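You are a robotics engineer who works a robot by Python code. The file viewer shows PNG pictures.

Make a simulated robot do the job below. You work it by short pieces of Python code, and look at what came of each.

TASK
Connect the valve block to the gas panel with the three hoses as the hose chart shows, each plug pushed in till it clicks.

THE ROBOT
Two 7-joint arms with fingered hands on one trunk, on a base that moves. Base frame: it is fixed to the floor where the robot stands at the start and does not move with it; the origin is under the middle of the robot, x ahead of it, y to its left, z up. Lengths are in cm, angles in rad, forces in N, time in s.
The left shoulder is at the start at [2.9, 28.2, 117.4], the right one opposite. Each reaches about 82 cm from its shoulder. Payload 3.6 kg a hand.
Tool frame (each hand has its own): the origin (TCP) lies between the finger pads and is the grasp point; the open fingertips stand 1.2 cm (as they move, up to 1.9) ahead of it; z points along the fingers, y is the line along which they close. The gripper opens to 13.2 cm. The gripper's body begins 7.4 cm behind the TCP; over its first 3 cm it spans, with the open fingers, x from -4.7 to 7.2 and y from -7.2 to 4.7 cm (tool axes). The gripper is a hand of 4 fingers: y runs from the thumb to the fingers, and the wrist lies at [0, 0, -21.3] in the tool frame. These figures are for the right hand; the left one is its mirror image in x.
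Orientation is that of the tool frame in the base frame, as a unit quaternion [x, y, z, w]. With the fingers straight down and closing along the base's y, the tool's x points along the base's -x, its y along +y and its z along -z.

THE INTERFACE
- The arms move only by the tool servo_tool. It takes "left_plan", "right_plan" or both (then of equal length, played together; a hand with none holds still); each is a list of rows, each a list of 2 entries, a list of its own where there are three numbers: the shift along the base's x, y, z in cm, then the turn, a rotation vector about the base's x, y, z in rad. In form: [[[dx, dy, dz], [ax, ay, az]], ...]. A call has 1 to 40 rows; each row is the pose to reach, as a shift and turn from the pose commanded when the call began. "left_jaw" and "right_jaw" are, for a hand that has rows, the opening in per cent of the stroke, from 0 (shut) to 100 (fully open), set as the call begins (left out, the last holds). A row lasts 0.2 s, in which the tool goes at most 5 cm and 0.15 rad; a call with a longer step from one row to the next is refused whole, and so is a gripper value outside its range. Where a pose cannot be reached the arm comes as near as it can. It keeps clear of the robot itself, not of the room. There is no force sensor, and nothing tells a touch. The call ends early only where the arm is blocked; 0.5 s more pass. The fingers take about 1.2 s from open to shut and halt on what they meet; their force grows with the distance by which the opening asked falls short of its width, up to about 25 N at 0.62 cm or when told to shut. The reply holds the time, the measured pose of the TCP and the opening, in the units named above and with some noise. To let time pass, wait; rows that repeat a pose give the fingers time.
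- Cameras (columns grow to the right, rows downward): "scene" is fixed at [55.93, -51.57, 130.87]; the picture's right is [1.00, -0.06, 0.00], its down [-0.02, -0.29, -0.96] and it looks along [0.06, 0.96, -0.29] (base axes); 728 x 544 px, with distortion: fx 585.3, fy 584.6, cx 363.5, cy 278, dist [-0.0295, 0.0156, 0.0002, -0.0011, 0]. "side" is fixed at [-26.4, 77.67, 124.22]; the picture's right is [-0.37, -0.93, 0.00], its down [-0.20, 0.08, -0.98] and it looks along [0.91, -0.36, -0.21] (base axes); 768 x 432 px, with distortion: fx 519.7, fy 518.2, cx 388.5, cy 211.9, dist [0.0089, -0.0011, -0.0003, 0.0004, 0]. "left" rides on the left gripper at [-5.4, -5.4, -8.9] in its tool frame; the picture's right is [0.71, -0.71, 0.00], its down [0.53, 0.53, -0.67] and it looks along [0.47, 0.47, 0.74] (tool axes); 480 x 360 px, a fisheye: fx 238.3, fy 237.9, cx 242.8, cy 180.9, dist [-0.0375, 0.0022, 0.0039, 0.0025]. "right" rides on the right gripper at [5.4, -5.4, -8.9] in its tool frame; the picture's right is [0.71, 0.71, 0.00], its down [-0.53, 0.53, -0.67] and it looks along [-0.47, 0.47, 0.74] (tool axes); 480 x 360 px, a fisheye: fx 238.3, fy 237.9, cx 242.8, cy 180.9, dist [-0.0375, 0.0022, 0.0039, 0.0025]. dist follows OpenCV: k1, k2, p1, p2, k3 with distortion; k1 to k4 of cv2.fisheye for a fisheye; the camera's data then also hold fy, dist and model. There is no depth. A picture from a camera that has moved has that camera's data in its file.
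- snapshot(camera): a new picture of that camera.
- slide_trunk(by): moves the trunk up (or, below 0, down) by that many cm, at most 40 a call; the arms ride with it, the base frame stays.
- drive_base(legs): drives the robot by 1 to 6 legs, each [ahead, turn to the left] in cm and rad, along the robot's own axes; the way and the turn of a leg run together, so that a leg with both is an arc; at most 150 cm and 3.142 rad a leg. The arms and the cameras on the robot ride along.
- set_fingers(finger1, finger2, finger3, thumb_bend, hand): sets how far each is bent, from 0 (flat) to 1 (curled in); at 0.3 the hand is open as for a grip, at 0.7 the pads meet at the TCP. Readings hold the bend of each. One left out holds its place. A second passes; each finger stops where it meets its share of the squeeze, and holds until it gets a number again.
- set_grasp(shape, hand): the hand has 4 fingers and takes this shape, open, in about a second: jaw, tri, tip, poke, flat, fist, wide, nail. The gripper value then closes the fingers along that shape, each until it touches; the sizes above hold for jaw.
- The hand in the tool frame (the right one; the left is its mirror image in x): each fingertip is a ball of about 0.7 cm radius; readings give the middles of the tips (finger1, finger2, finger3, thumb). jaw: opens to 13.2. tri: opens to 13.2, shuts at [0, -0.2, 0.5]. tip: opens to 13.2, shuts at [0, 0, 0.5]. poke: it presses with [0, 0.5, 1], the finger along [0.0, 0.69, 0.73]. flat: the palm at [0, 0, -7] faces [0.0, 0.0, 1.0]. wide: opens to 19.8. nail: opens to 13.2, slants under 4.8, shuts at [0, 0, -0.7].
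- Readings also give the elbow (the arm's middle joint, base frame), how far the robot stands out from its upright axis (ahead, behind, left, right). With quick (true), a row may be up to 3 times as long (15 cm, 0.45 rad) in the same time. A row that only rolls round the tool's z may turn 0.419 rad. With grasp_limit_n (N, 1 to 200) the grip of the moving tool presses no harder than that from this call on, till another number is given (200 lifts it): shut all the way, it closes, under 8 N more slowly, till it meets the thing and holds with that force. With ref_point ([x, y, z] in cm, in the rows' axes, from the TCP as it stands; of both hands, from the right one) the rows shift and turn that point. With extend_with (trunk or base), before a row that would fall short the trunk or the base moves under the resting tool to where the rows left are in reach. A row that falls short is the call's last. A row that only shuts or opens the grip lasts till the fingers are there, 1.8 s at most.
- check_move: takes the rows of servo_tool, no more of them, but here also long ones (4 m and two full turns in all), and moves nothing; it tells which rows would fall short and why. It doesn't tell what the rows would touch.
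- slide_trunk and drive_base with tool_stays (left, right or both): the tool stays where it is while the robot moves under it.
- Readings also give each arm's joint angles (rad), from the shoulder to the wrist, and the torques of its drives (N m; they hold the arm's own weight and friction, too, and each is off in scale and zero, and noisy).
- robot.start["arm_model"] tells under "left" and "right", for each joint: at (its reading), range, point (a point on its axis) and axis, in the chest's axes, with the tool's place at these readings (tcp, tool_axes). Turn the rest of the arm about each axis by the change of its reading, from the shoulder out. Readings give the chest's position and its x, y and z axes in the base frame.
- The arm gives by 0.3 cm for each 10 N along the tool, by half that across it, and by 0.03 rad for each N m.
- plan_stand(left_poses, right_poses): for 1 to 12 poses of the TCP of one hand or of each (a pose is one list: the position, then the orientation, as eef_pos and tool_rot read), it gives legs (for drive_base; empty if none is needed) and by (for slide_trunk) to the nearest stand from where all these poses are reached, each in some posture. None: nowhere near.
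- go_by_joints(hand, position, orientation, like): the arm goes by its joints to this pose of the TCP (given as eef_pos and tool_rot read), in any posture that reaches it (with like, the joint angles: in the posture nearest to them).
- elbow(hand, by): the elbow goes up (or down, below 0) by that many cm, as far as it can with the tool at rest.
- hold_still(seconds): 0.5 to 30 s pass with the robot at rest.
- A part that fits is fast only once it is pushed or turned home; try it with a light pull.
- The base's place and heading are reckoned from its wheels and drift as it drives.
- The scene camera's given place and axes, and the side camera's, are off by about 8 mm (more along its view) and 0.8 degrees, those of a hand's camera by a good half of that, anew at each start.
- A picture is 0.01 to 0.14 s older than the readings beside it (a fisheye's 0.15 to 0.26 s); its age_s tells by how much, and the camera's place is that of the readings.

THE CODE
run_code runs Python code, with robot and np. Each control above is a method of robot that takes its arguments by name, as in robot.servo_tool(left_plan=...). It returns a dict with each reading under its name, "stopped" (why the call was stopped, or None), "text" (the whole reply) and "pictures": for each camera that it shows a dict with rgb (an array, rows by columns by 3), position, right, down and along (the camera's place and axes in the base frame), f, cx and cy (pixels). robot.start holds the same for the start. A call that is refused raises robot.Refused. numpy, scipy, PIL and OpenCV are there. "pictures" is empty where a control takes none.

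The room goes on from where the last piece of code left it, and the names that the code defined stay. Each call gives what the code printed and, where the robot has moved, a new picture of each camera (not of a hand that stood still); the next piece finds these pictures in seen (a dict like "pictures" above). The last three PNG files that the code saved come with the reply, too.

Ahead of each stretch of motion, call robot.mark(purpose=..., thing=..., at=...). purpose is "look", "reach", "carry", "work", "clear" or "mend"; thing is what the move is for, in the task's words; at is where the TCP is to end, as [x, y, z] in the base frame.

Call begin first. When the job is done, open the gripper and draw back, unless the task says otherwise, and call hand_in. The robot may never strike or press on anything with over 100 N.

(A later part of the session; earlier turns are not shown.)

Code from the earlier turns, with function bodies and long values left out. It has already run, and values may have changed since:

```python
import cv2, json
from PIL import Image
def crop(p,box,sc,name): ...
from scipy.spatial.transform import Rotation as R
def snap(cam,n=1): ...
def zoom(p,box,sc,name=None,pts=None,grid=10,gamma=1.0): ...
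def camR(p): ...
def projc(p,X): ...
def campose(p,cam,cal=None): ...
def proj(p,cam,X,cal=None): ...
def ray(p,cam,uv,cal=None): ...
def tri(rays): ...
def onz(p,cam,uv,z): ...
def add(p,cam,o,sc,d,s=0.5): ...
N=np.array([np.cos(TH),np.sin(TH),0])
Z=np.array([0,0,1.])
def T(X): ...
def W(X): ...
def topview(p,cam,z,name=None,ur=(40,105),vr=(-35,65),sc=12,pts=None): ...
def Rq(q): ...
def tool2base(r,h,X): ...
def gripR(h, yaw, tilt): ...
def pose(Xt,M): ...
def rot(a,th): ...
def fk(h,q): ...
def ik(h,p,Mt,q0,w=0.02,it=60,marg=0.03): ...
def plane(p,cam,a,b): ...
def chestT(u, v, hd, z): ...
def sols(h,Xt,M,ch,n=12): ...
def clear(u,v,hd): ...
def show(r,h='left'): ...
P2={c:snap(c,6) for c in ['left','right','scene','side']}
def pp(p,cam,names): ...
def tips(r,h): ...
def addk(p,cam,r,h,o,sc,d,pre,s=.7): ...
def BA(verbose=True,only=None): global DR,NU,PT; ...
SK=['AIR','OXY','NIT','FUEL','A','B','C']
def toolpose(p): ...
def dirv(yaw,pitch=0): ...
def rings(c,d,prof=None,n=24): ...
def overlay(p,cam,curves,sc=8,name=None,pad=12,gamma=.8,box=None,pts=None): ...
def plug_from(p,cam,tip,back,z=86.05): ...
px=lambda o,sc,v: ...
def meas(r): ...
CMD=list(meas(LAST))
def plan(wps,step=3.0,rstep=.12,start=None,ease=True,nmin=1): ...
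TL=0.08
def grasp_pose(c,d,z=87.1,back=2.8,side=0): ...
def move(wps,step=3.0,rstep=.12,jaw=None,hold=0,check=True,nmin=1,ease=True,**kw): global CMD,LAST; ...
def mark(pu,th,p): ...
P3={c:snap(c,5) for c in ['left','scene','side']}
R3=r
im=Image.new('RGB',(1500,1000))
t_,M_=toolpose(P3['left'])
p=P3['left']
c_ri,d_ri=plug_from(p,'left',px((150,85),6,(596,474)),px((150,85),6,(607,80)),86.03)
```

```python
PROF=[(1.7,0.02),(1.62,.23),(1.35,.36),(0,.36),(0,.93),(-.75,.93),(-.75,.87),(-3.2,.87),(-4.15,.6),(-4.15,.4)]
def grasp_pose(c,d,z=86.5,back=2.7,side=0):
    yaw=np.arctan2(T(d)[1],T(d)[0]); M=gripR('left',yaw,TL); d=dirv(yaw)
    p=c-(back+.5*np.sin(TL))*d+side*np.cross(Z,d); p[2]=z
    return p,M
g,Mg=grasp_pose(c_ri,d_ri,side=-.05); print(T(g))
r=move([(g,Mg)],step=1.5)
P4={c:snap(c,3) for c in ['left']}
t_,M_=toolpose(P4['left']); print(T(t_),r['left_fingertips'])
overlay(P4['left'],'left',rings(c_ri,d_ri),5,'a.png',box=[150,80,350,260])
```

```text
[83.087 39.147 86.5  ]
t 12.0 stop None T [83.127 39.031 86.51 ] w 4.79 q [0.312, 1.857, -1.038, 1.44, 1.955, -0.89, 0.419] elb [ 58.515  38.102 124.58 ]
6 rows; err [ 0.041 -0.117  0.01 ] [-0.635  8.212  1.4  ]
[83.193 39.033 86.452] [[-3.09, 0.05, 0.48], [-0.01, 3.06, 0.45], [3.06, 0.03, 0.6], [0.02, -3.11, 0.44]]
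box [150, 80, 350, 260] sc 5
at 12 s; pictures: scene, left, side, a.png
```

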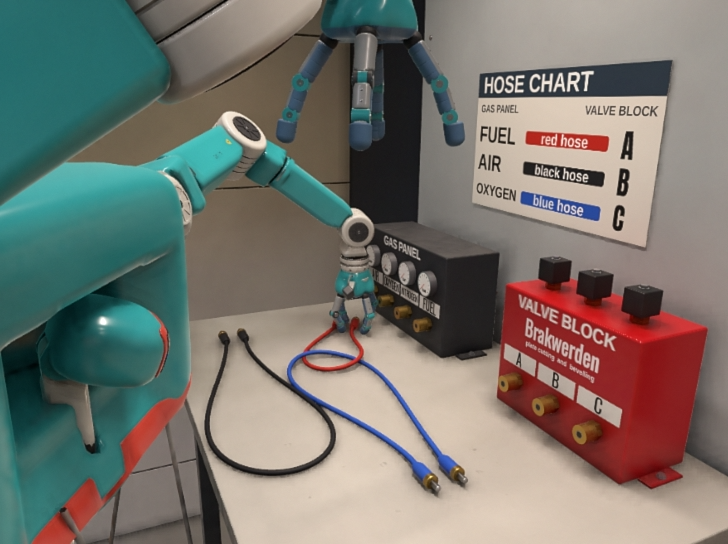

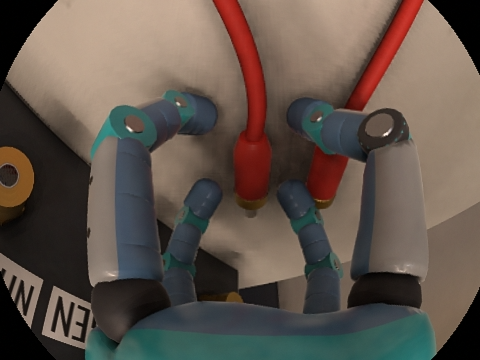

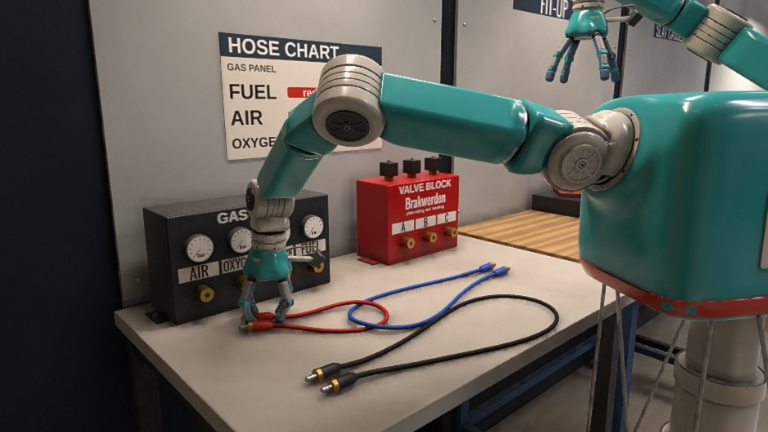

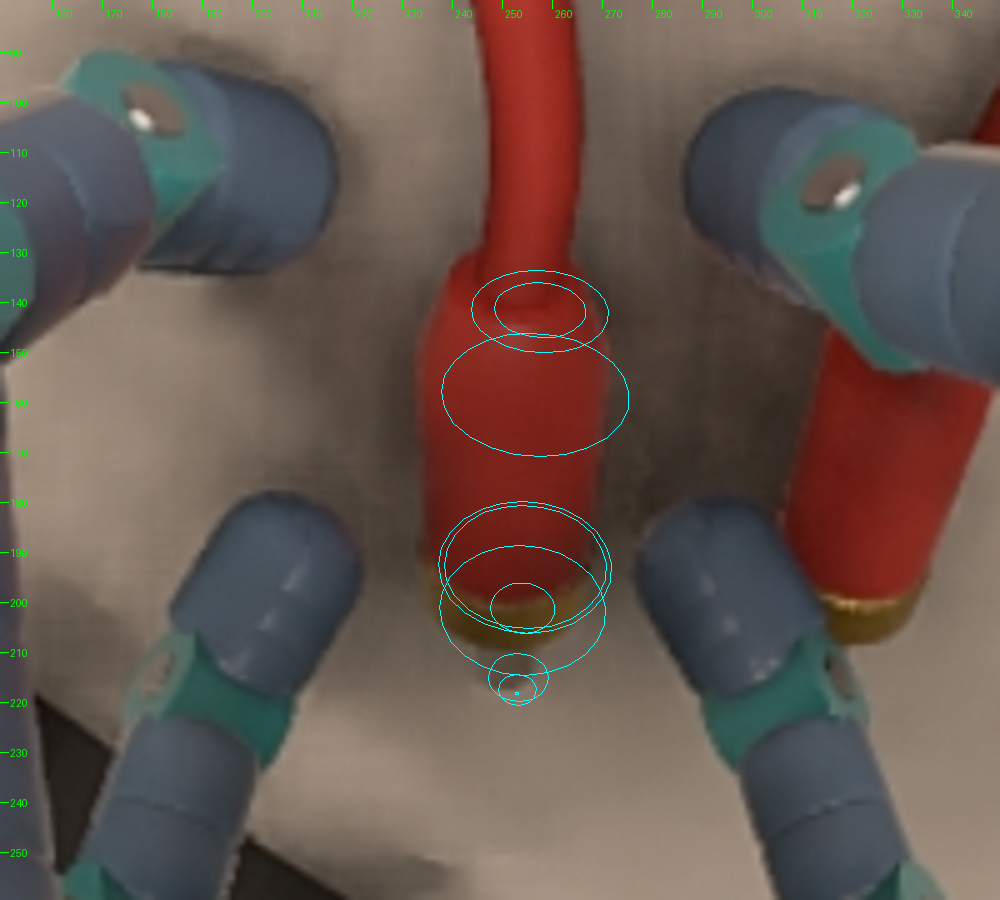

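```python
r=robot.hold_still(seconds=0.5); LAST=r; show(r); print(r['left_fingertips'],r['left_joint torques'])
P5={c:snap(c,3) for c in ['left','side','scene']}
t_,M_=toolpose(P5['left']); print(T(t_))
overlay(P5['left'],'left',rings(c_ri,d_ri),5,'a.png',box=[150,80,350,260],pts=proj(P5['left'],'left',t_+np.array(r['left_fingertips'])@M_.T))
overlay(P5['side'],'side',rings(c_ri,d_ri),12,'b.png',box=[225,280,305,345],pts=proj(P5['side'],'side',t_+np.array(r['left_fingertips'])@M_.T))
overlay(P5['scene'],'scene',rings(c_ri,d_ri),12,'c.png',box=[320,290,390,345],pts=proj(P5['scene'],'scene',t_+np.array(r['left_fingertips'])@M_.T))
```

```text
t 12.5 stop None T [83.158 38.998 86.5  ] w 4.79 q [0.314, 1.855, -1.037, 1.44, 1.955, -0.888, 0.421] elb [ 58.515  38.102 124.58 ]
[[-3.09, 0.05, 0.48], [-0.01, 3.06, 0.45], [3.06, 0.03, 0.6], [0.02, -3.11, 0.44]] [3.62, 12.69, 3.72, -1.15, 0.1, 0.02, -0.07]
[83.224 39.009 86.451]
box [150, 80, 350, 260] sc 5
box [225, 280, 305, 345] sc 12
box [320, 290, 390, 345] sc 12
at 12 s; pictures: scene, side, a.png, b.png, c.png
```

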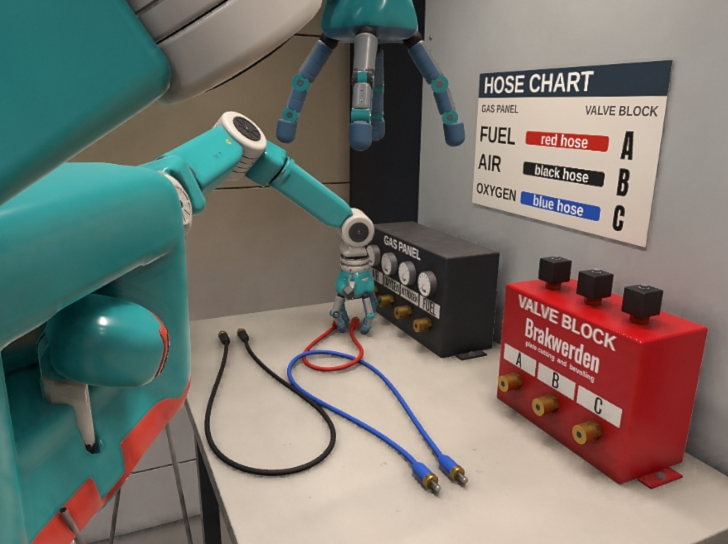

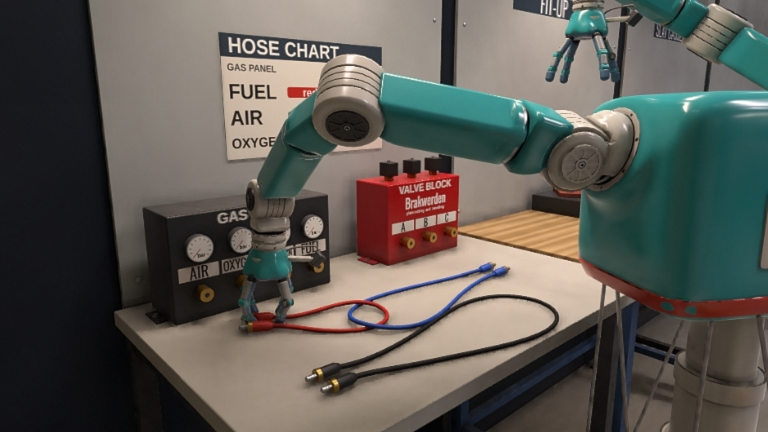

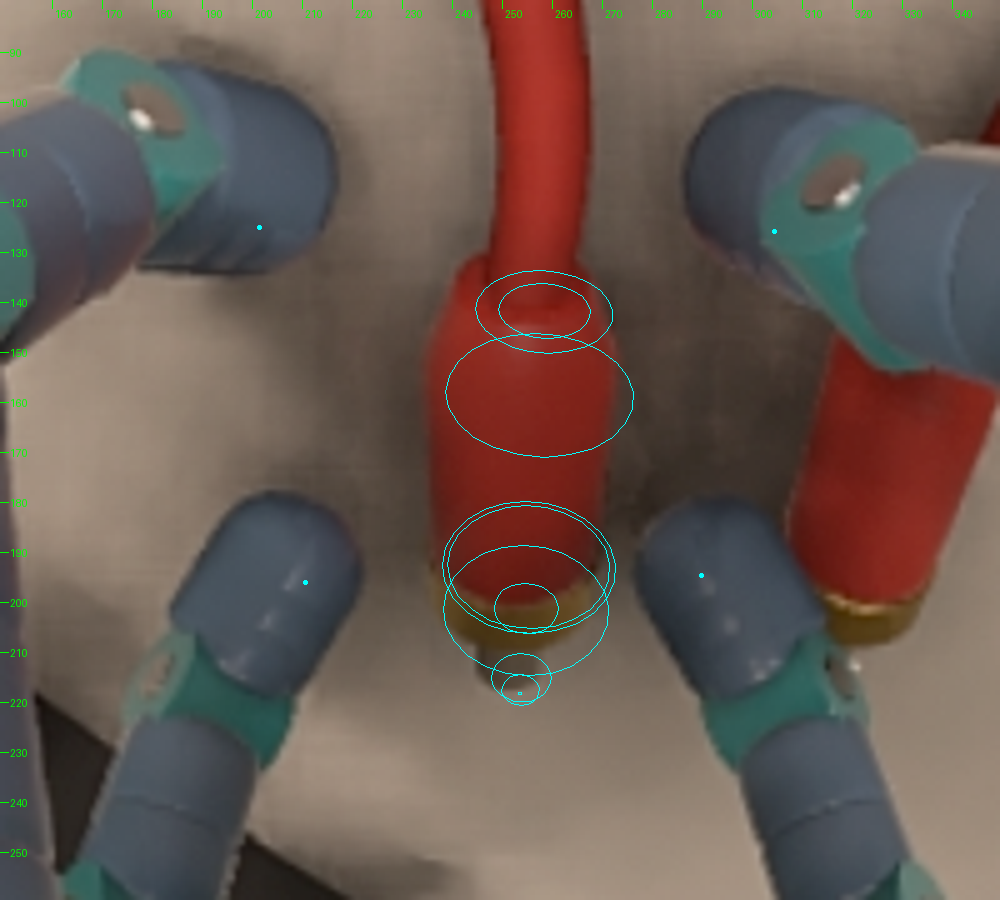

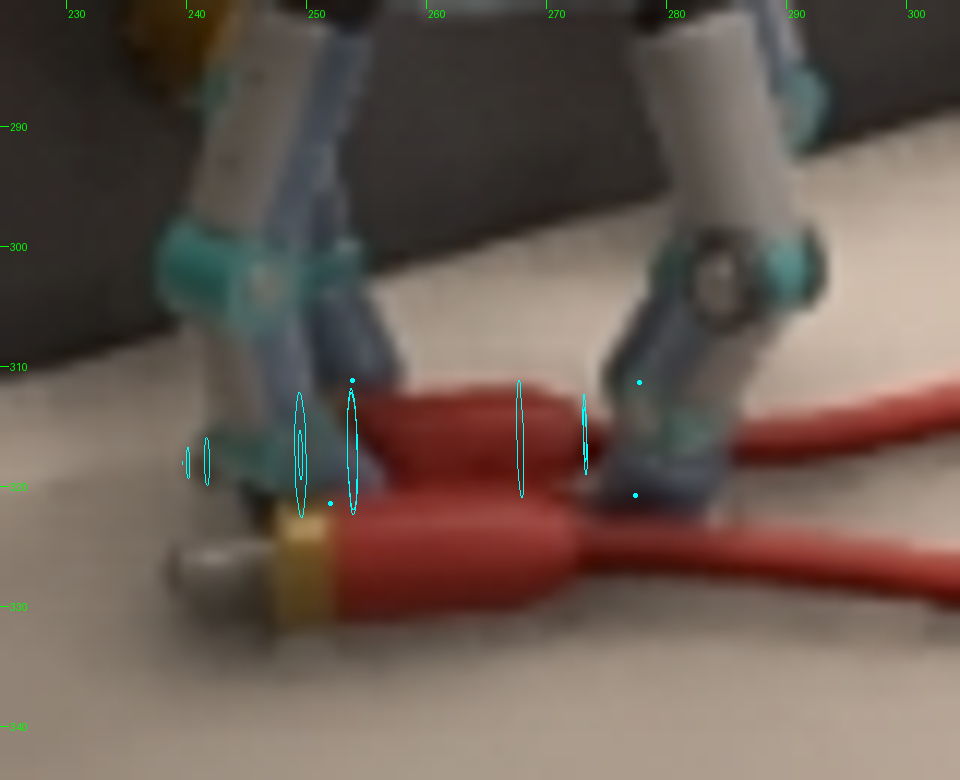

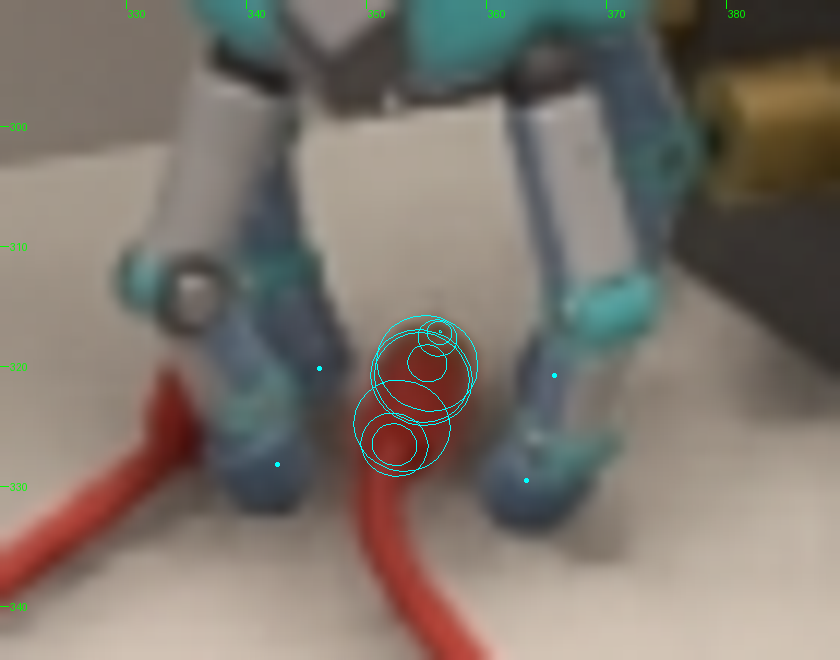

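```python
im=Image.new('RGB',(1700,1320))
for i,(PP_,rr) in enumerate([(P3,R3),(P5,LAST)]):
    t_,M_=toolpose(PP_['left']); X=t_+np.array(rr['left_fingertips'])@M_.T
    for j,c in enumerate(['scene','side']):
        uv=proj(PP_[c],c,X); m=uv.mean(0).round().astype(int)
        im.paste(zoom(PP_[c],(m[0]-35,m[1]-38,m[0]+35,m[1]+17),12,None,pts=uv,gamma=.7),(850*i,660*j))
im.save('a.png')
a=np.dstack([cv2.cvtColor(P3['left']['rgb'],cv2.COLOR_RGB2GRAY)]+[cv2.cvtColor(P5['left']['rgb'],cv2.COLOR_RGB2GRAY)]*2)
zoom(a,(60,60,440,360),3,'b.png',gamma=.7)
zoom(P5['left'],(0,130,60,230),8,'c.png',gamma=.7,pts=pp(P5['left'],'left',['NIT']))
```

```text
at 12 s; pictures: a.png, b.png, c.png
```

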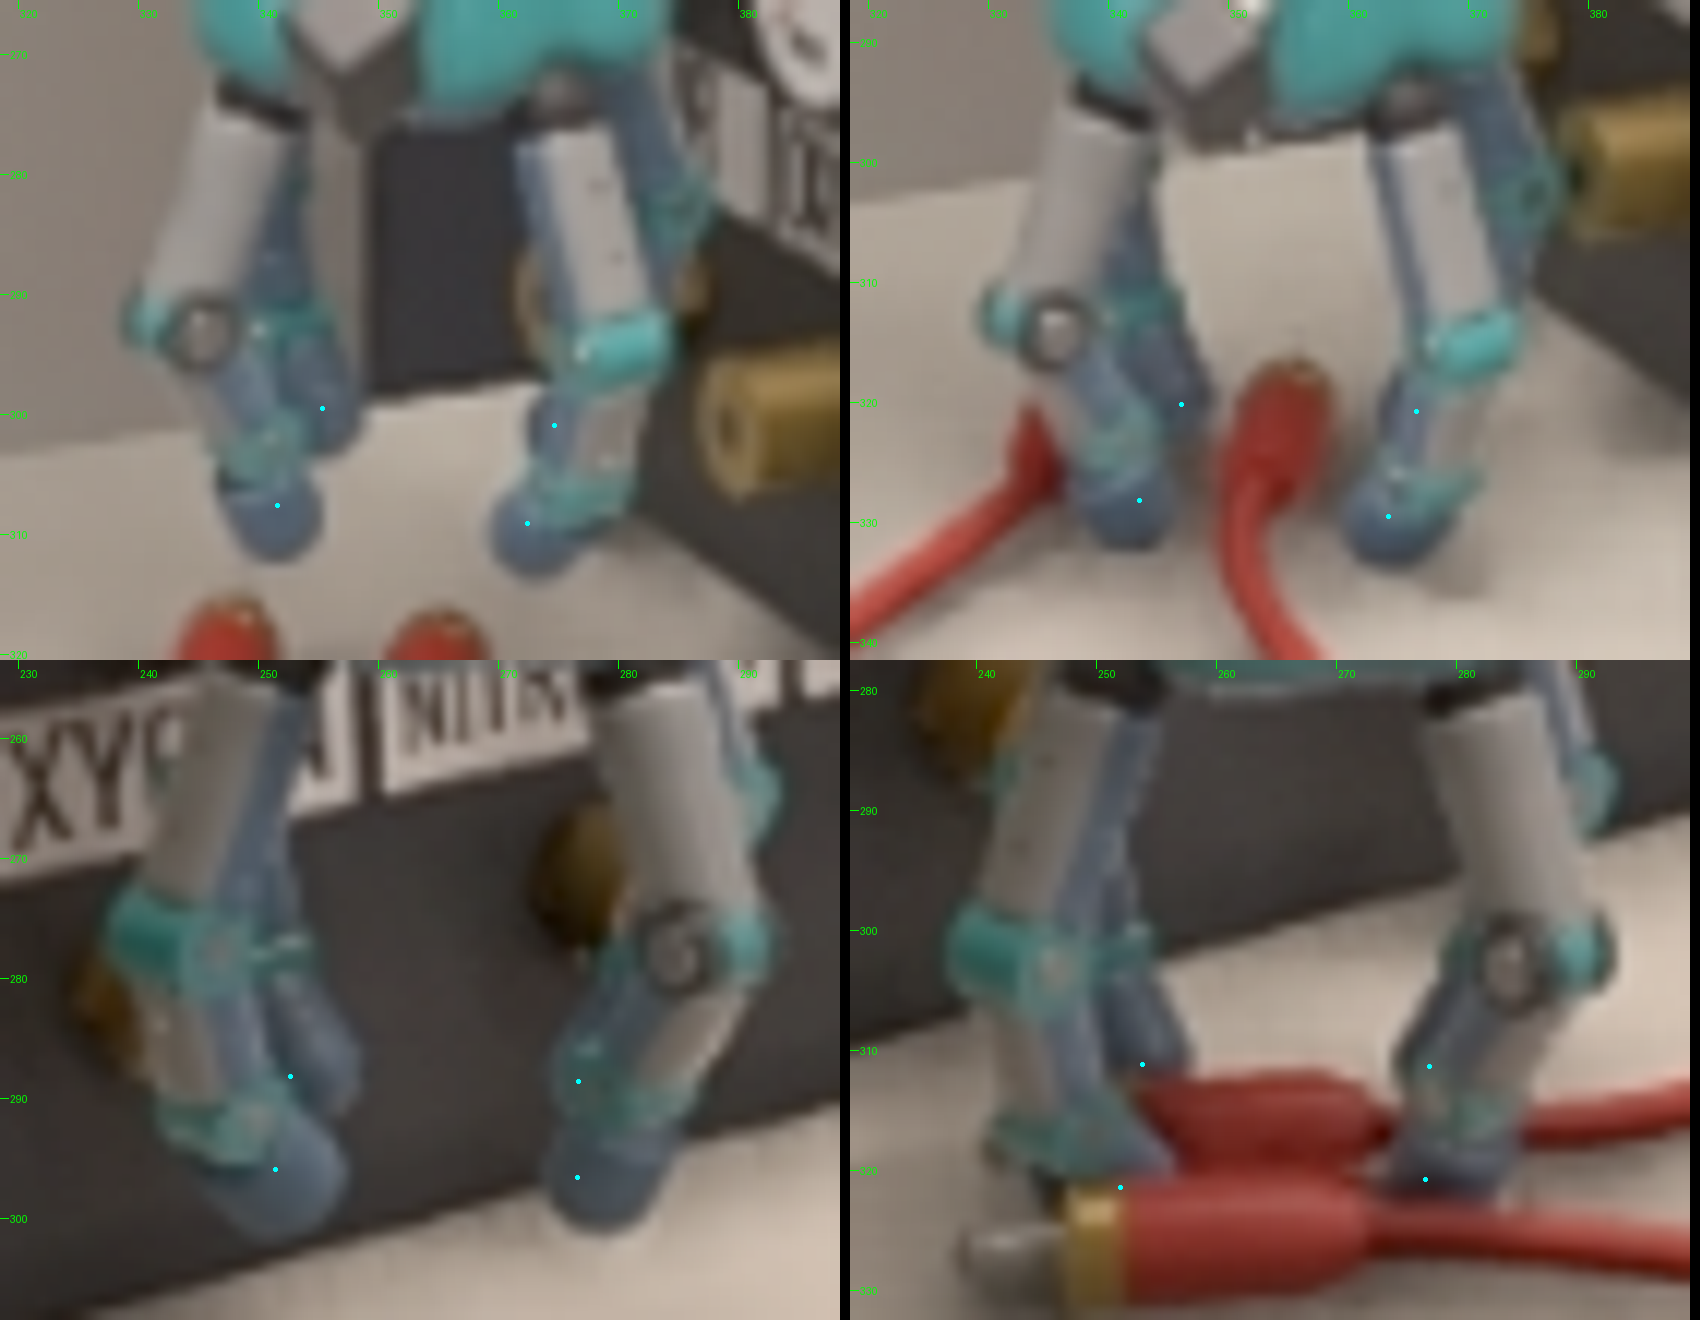

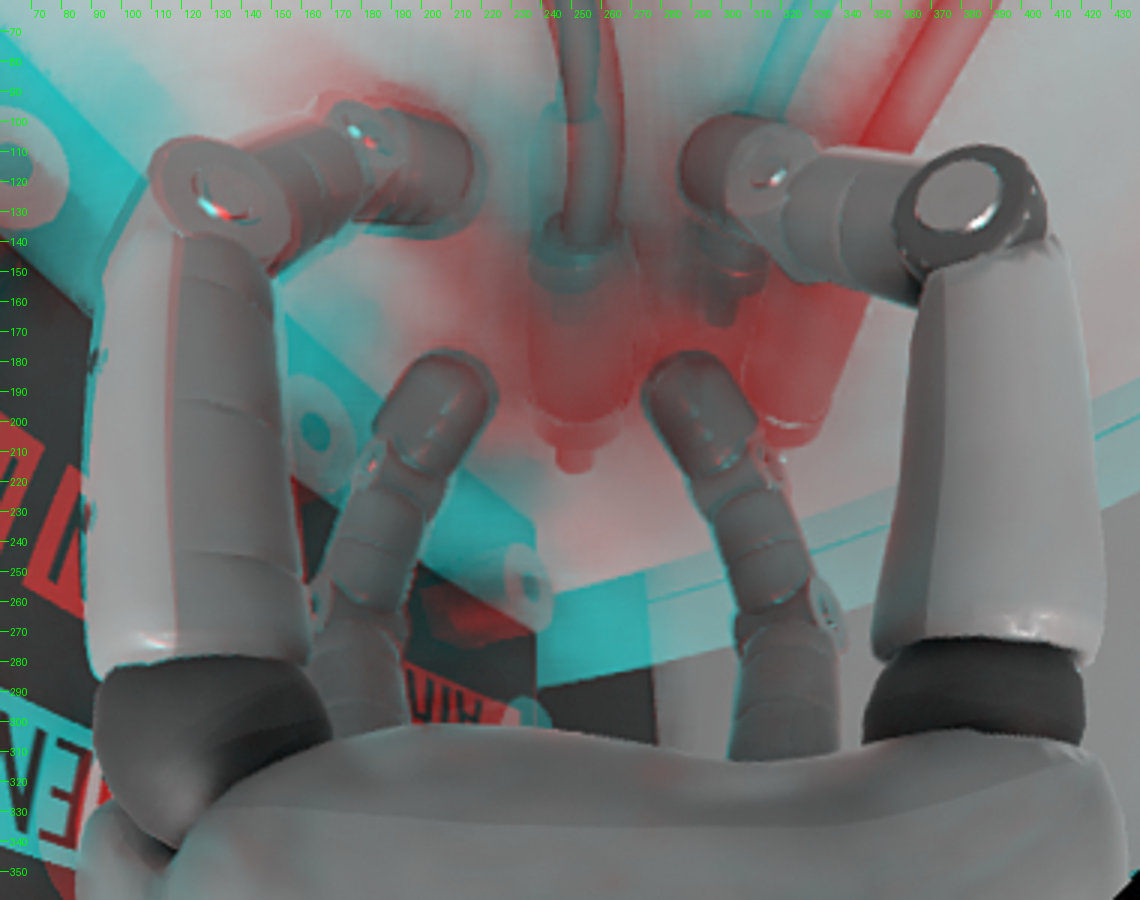

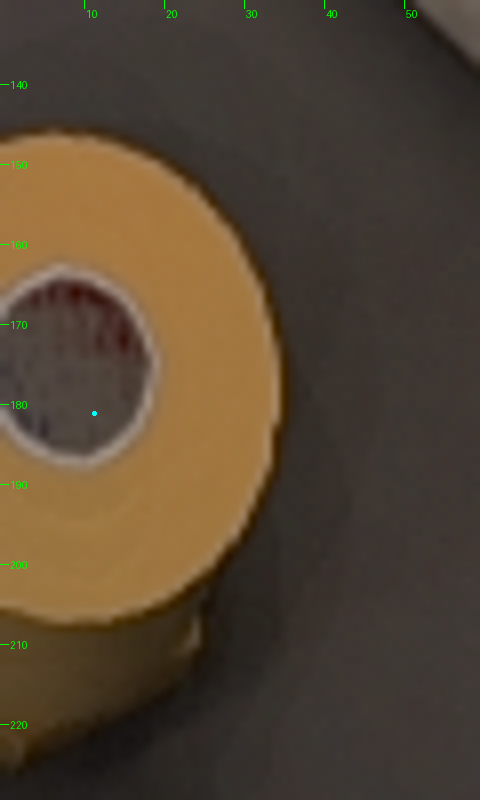

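```python
def grip(jaw,**kw):
    global LAST
    r=robot.servo_tool(left_plan=[[[0,0,0],[0,0,0]]],left_jaw=jaw,**kw); LAST=r; show(r); print(r['left_fingertips'],r['left_bend']); return r
r=grip(0)
P6={c:snap(c,3) for c in ['left']}
t_,M_=toolpose(P6['left']); print(T(t_))
zoom(P6['left'],(150,80,350,260),5,'a.png',gamma=.7)
```

```text
t 13.2 stop None T [83.096 39.032 86.46 ] w 3.44 q [0.312, 1.855, -1.038, 1.44, 1.957, -0.888, 0.419] elb [ 58.515  38.102 124.58 ]
[[-2.56, -0.01, 0.51], [0.06, 2.53, 0.52], [2.6, 0.06, 0.52], [0.03, -2.16, 0.47]] [0.59, 0.59, 0.59, 0.6]
[83.161 39.04  86.416]
at 13 s; pictures: scene, left, side, a.png
```

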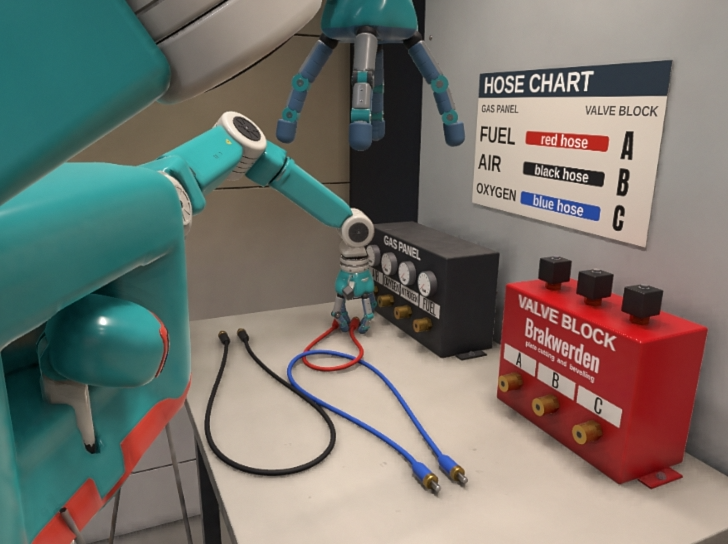

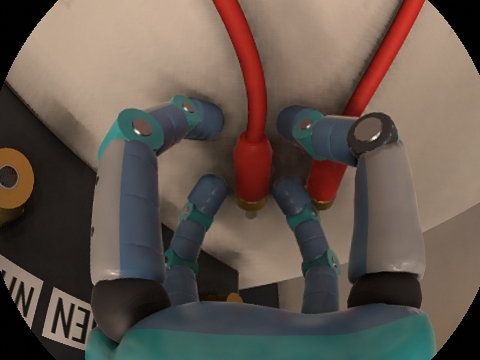

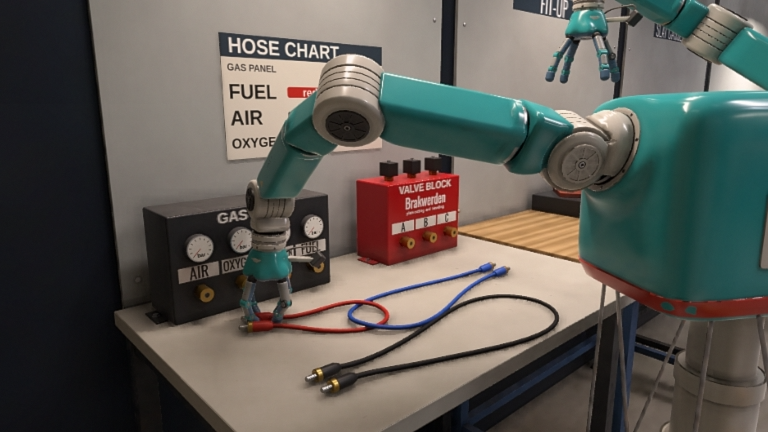

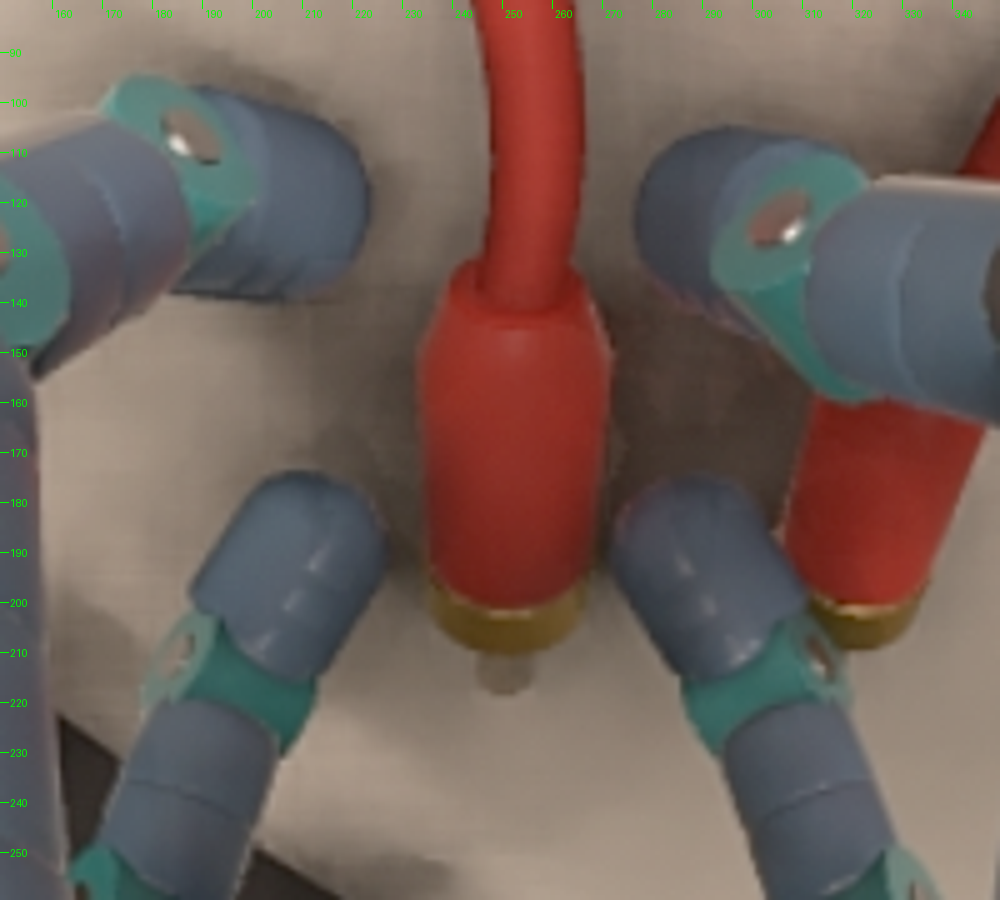

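```python
r=robot.hold_still(seconds=0.6); LAST=r; show(r); print(r['left_fingertips'],r['left_bend'],r['left_joint torques'])
P6={c:snap(c,3) for c in ['left']}
t_,M_=toolpose(P6['left']); print(T(t_))
zoom(P6['left'],(150,80,350,260),5,'a.png',gamma=.7)
```

```text
t 13.8 stop None T [83.079 39.016 86.49 ] w 1.95 q [0.312, 1.857, -1.038, 1.44, 1.957, -0.888, 0.419] elb [ 58.515  38.102 124.58 ]
[[-1.9, 0.03, 0.51], [0.04, 2.1, 0.66], [1.93, 0.02, 0.6], [0.0, -1.51, 0.53]] [0.62, 0.61, 0.62, 0.66] [4.38, 13.1, 3.9, -1.13, 0.0, -0.04, -0.03]
[83.158 39.022 86.439]
at 14 s; pictures: scene, left, side, a.png
```

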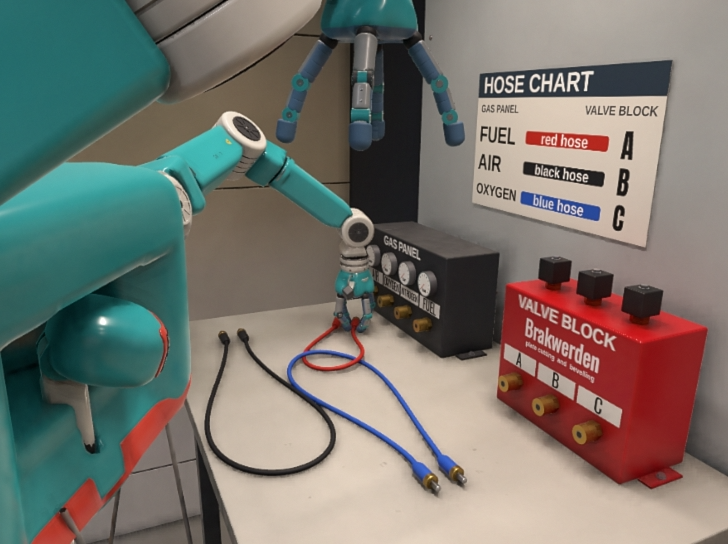

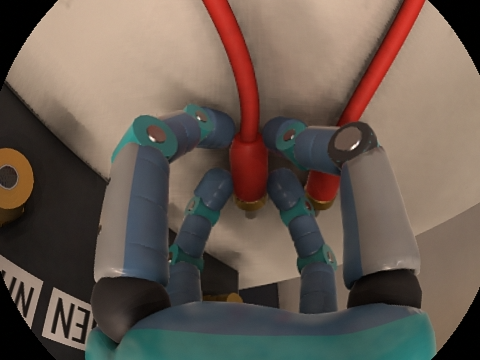

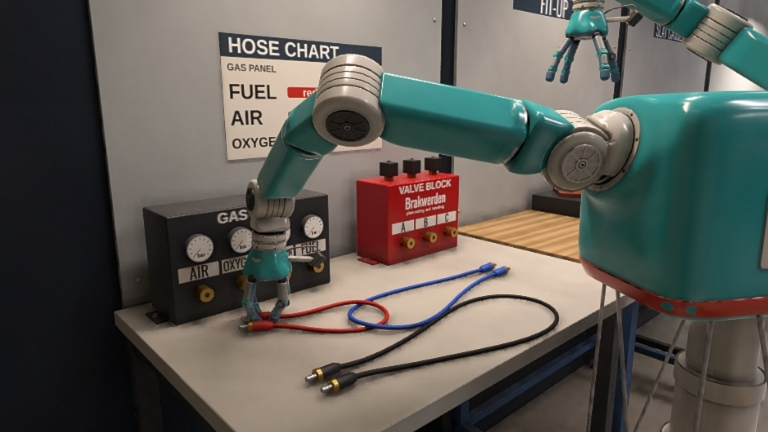

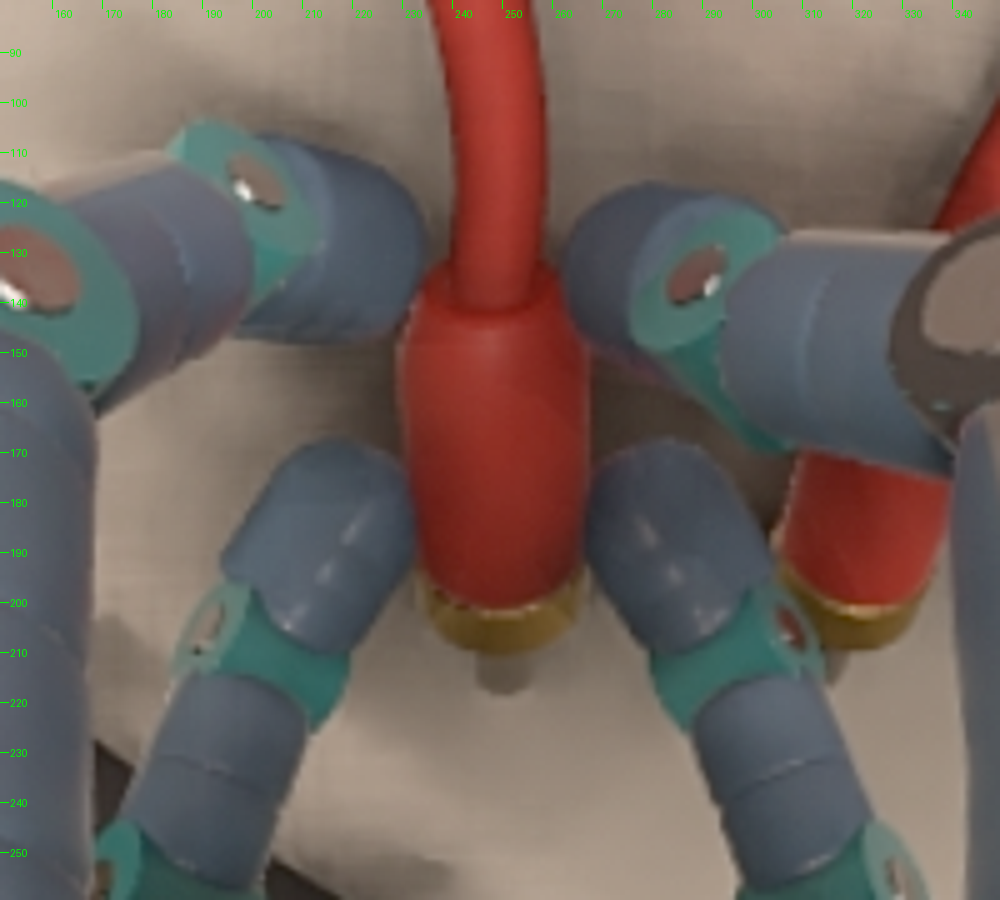

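```python
pA=W([82.8,-3.73,91.0]); M0=gripR('left',0,TL)
mark('carry','red hose plug to A',pA)
r=move([(g+W([-.3,-.3,3]),Mg),(W([80.5,35,94]),gripR('left',np.radians(50),TL))],step=2.2,hold=1)
print(r['left_fingertips'])
P7={c:snap(c,4) for c in ['left','side','scene']}; R7=r
def inhand(p,ct,dt):
    t_,M_=toolpose(p); return t_+M_@ct,M_@dt
GM=gripR('left',0,TL)
def hand_model(ax,lat,up,yaw=0,pitch=0):  # collar front relative to the TCP, in level axes of the yaw-0 pose
    return GM.T@W([ax,lat,up]),GM.T@dirv(np.radians(yaw),np.radians(pitch))
ct,dt=hand_model(2.6,0,-.45,-2,0)
c_,d_=inhand(P7['left'],ct,dt)
overlay(P7['left'],'left',rings(c_,d_),8,'a.png',pad=25)
overlay(P7['side'],'side',rings(c_,d_),16,'b.png')
overlay(P7['scene'],'scene',rings(c_,d_),16,'c.png',pad=18)
```

```text
t 15.8 stop None T [80.605 34.909 93.81 ] w 2.01 q [0.337, 2.091, -0.995, 1.717, 2.005, -0.908, 0.394] elb [ 55.606  37.47  130.98 ]
8 rows; err [ 0.105 -0.091 -0.19 ] [1.126 5.952 0.384]
[[-1.57, 0.0, 0.38], [0.03, 1.79, 0.57], [1.67, -0.02, 0.38], [-0.05, -1.34, 0.45]]
box [208, 104, 298, 243] sc 8
box [254, 259, 312, 293] sc 16
box [326, 272, 375, 322] sc 16
at 16 s; pictures: scene, left, side, a.png, b.png, c.png
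```

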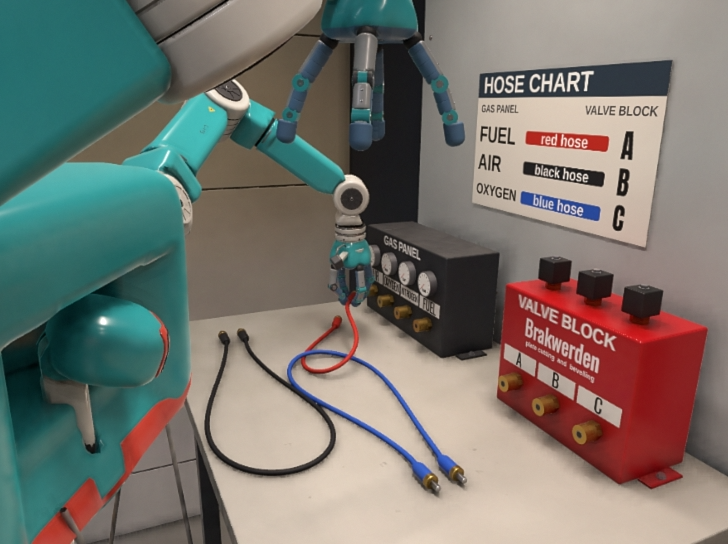

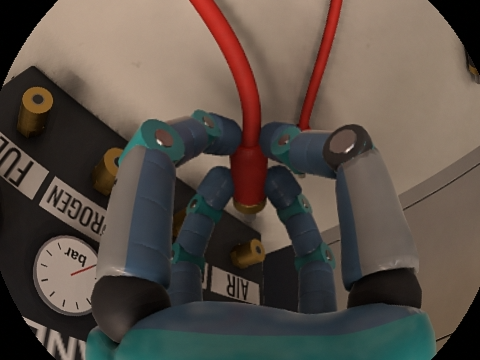

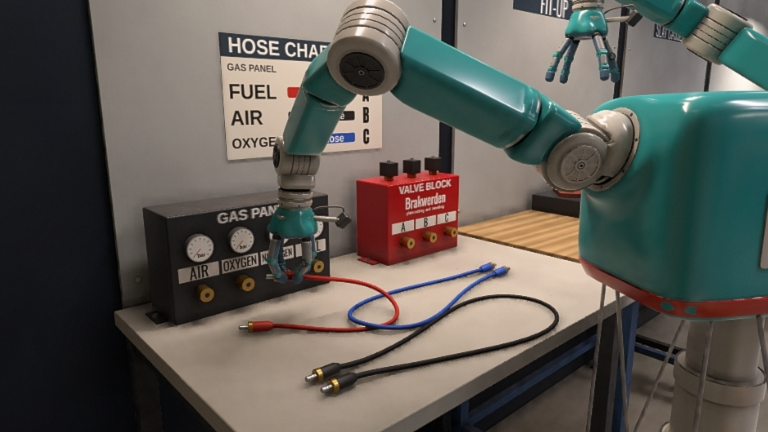

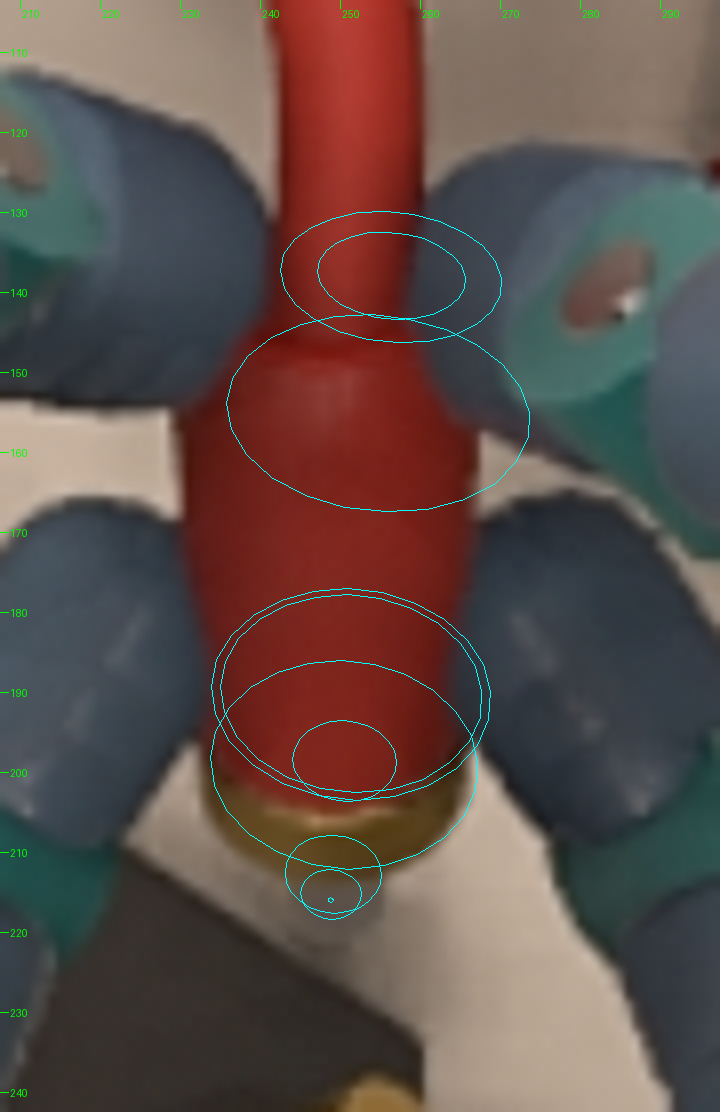

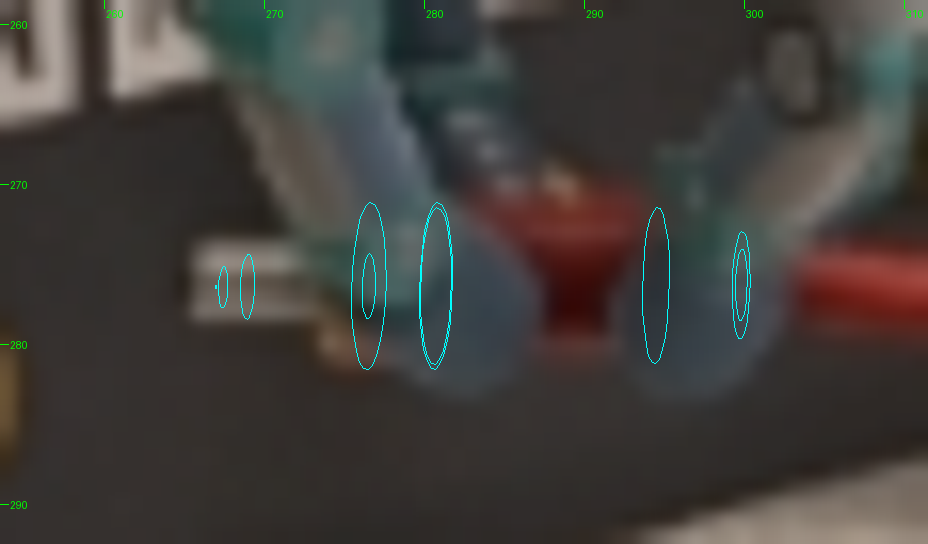

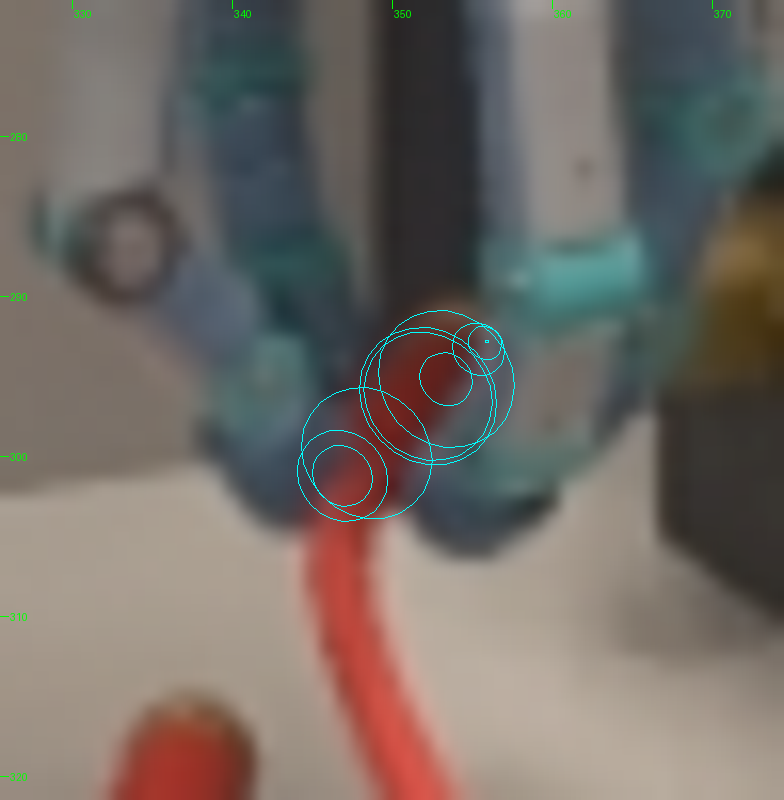

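```python
r=move([(W([78.5,22,96]),gripR('left',np.radians(25),TL)),(W([79,5,94.5]),gripR('left',np.radians(2),TL)),(W([80.5,-2.5,92]),gripR('left',np.radians(-1),TL)),(W([82.4,-3.73,91.0]),gripR('left',np.radians(-1),TL))],step=3.0,hold=1)
def look(ct,dt,sock,cams=('left','scene','side'),n=4):
    P={c:snap(c,n) for c in cams}
    c_,d_=inhand(P['left'],ct,dt); t_,M_=toolpose(P['left'])
    print('tcp',T(t_),'tip',T(c_+1.85*d_),'dir',T(d_),'socket',T(PT[sock]))
    cur=rings(c_,d_)+rings(PT[sock],N,[(0,.42),(0.08,1.15)])
    overlay(P['left'],'left',cur,7,'a.png',pad=20)
    if 'scene' in P: overlay(P['scene'],'scene',cur,12,'b.png',pad=14)
    if 'side' in P: overlay(P['side'],'side',cur,18,'c.png',pad=10)
    return P
PROF=[(1.85,.33),(0,.35),(0,.93),(-.75,.93),(-3.2,.87),(-4.15,.6)]
ct,dt=hand_model(2.7,0.05,-.42,1,0)
P8=look(ct,dt,'A'); print(r['left_fingertips'])
```

```text
t 19.4 stop None T [82.643 -3.916 90.99 ] w 2.01 q [0.89, 1.093, -0.827, 1.768, 1.276, -1.607, 0.496] elb [ 70.61  23.13 111.66]
17 rows; err [ 0.243 -0.186 -0.01 ] [-0.044 -0.074 -3.116]
tcp [82.464 -3.997 90.951] tip [87.015 -4.012 90.543] dir [ 1.    -0.004  0.003] socket [89.172 -3.734 90.549]
box [213, 112, 291, 271] sc 7
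box [442, 361, 521, 412] sc 12
box [397, 228, 448, 262] sc 18
[[-1.57, 0.0, 0.38], [0.03, 1.79, 0.57], [1.67, -0.02, 0.38], [-0.05, -1.34, 0.45]]
at 19 s; pictures: scene, left, side, a.png, b.png, c.png
```

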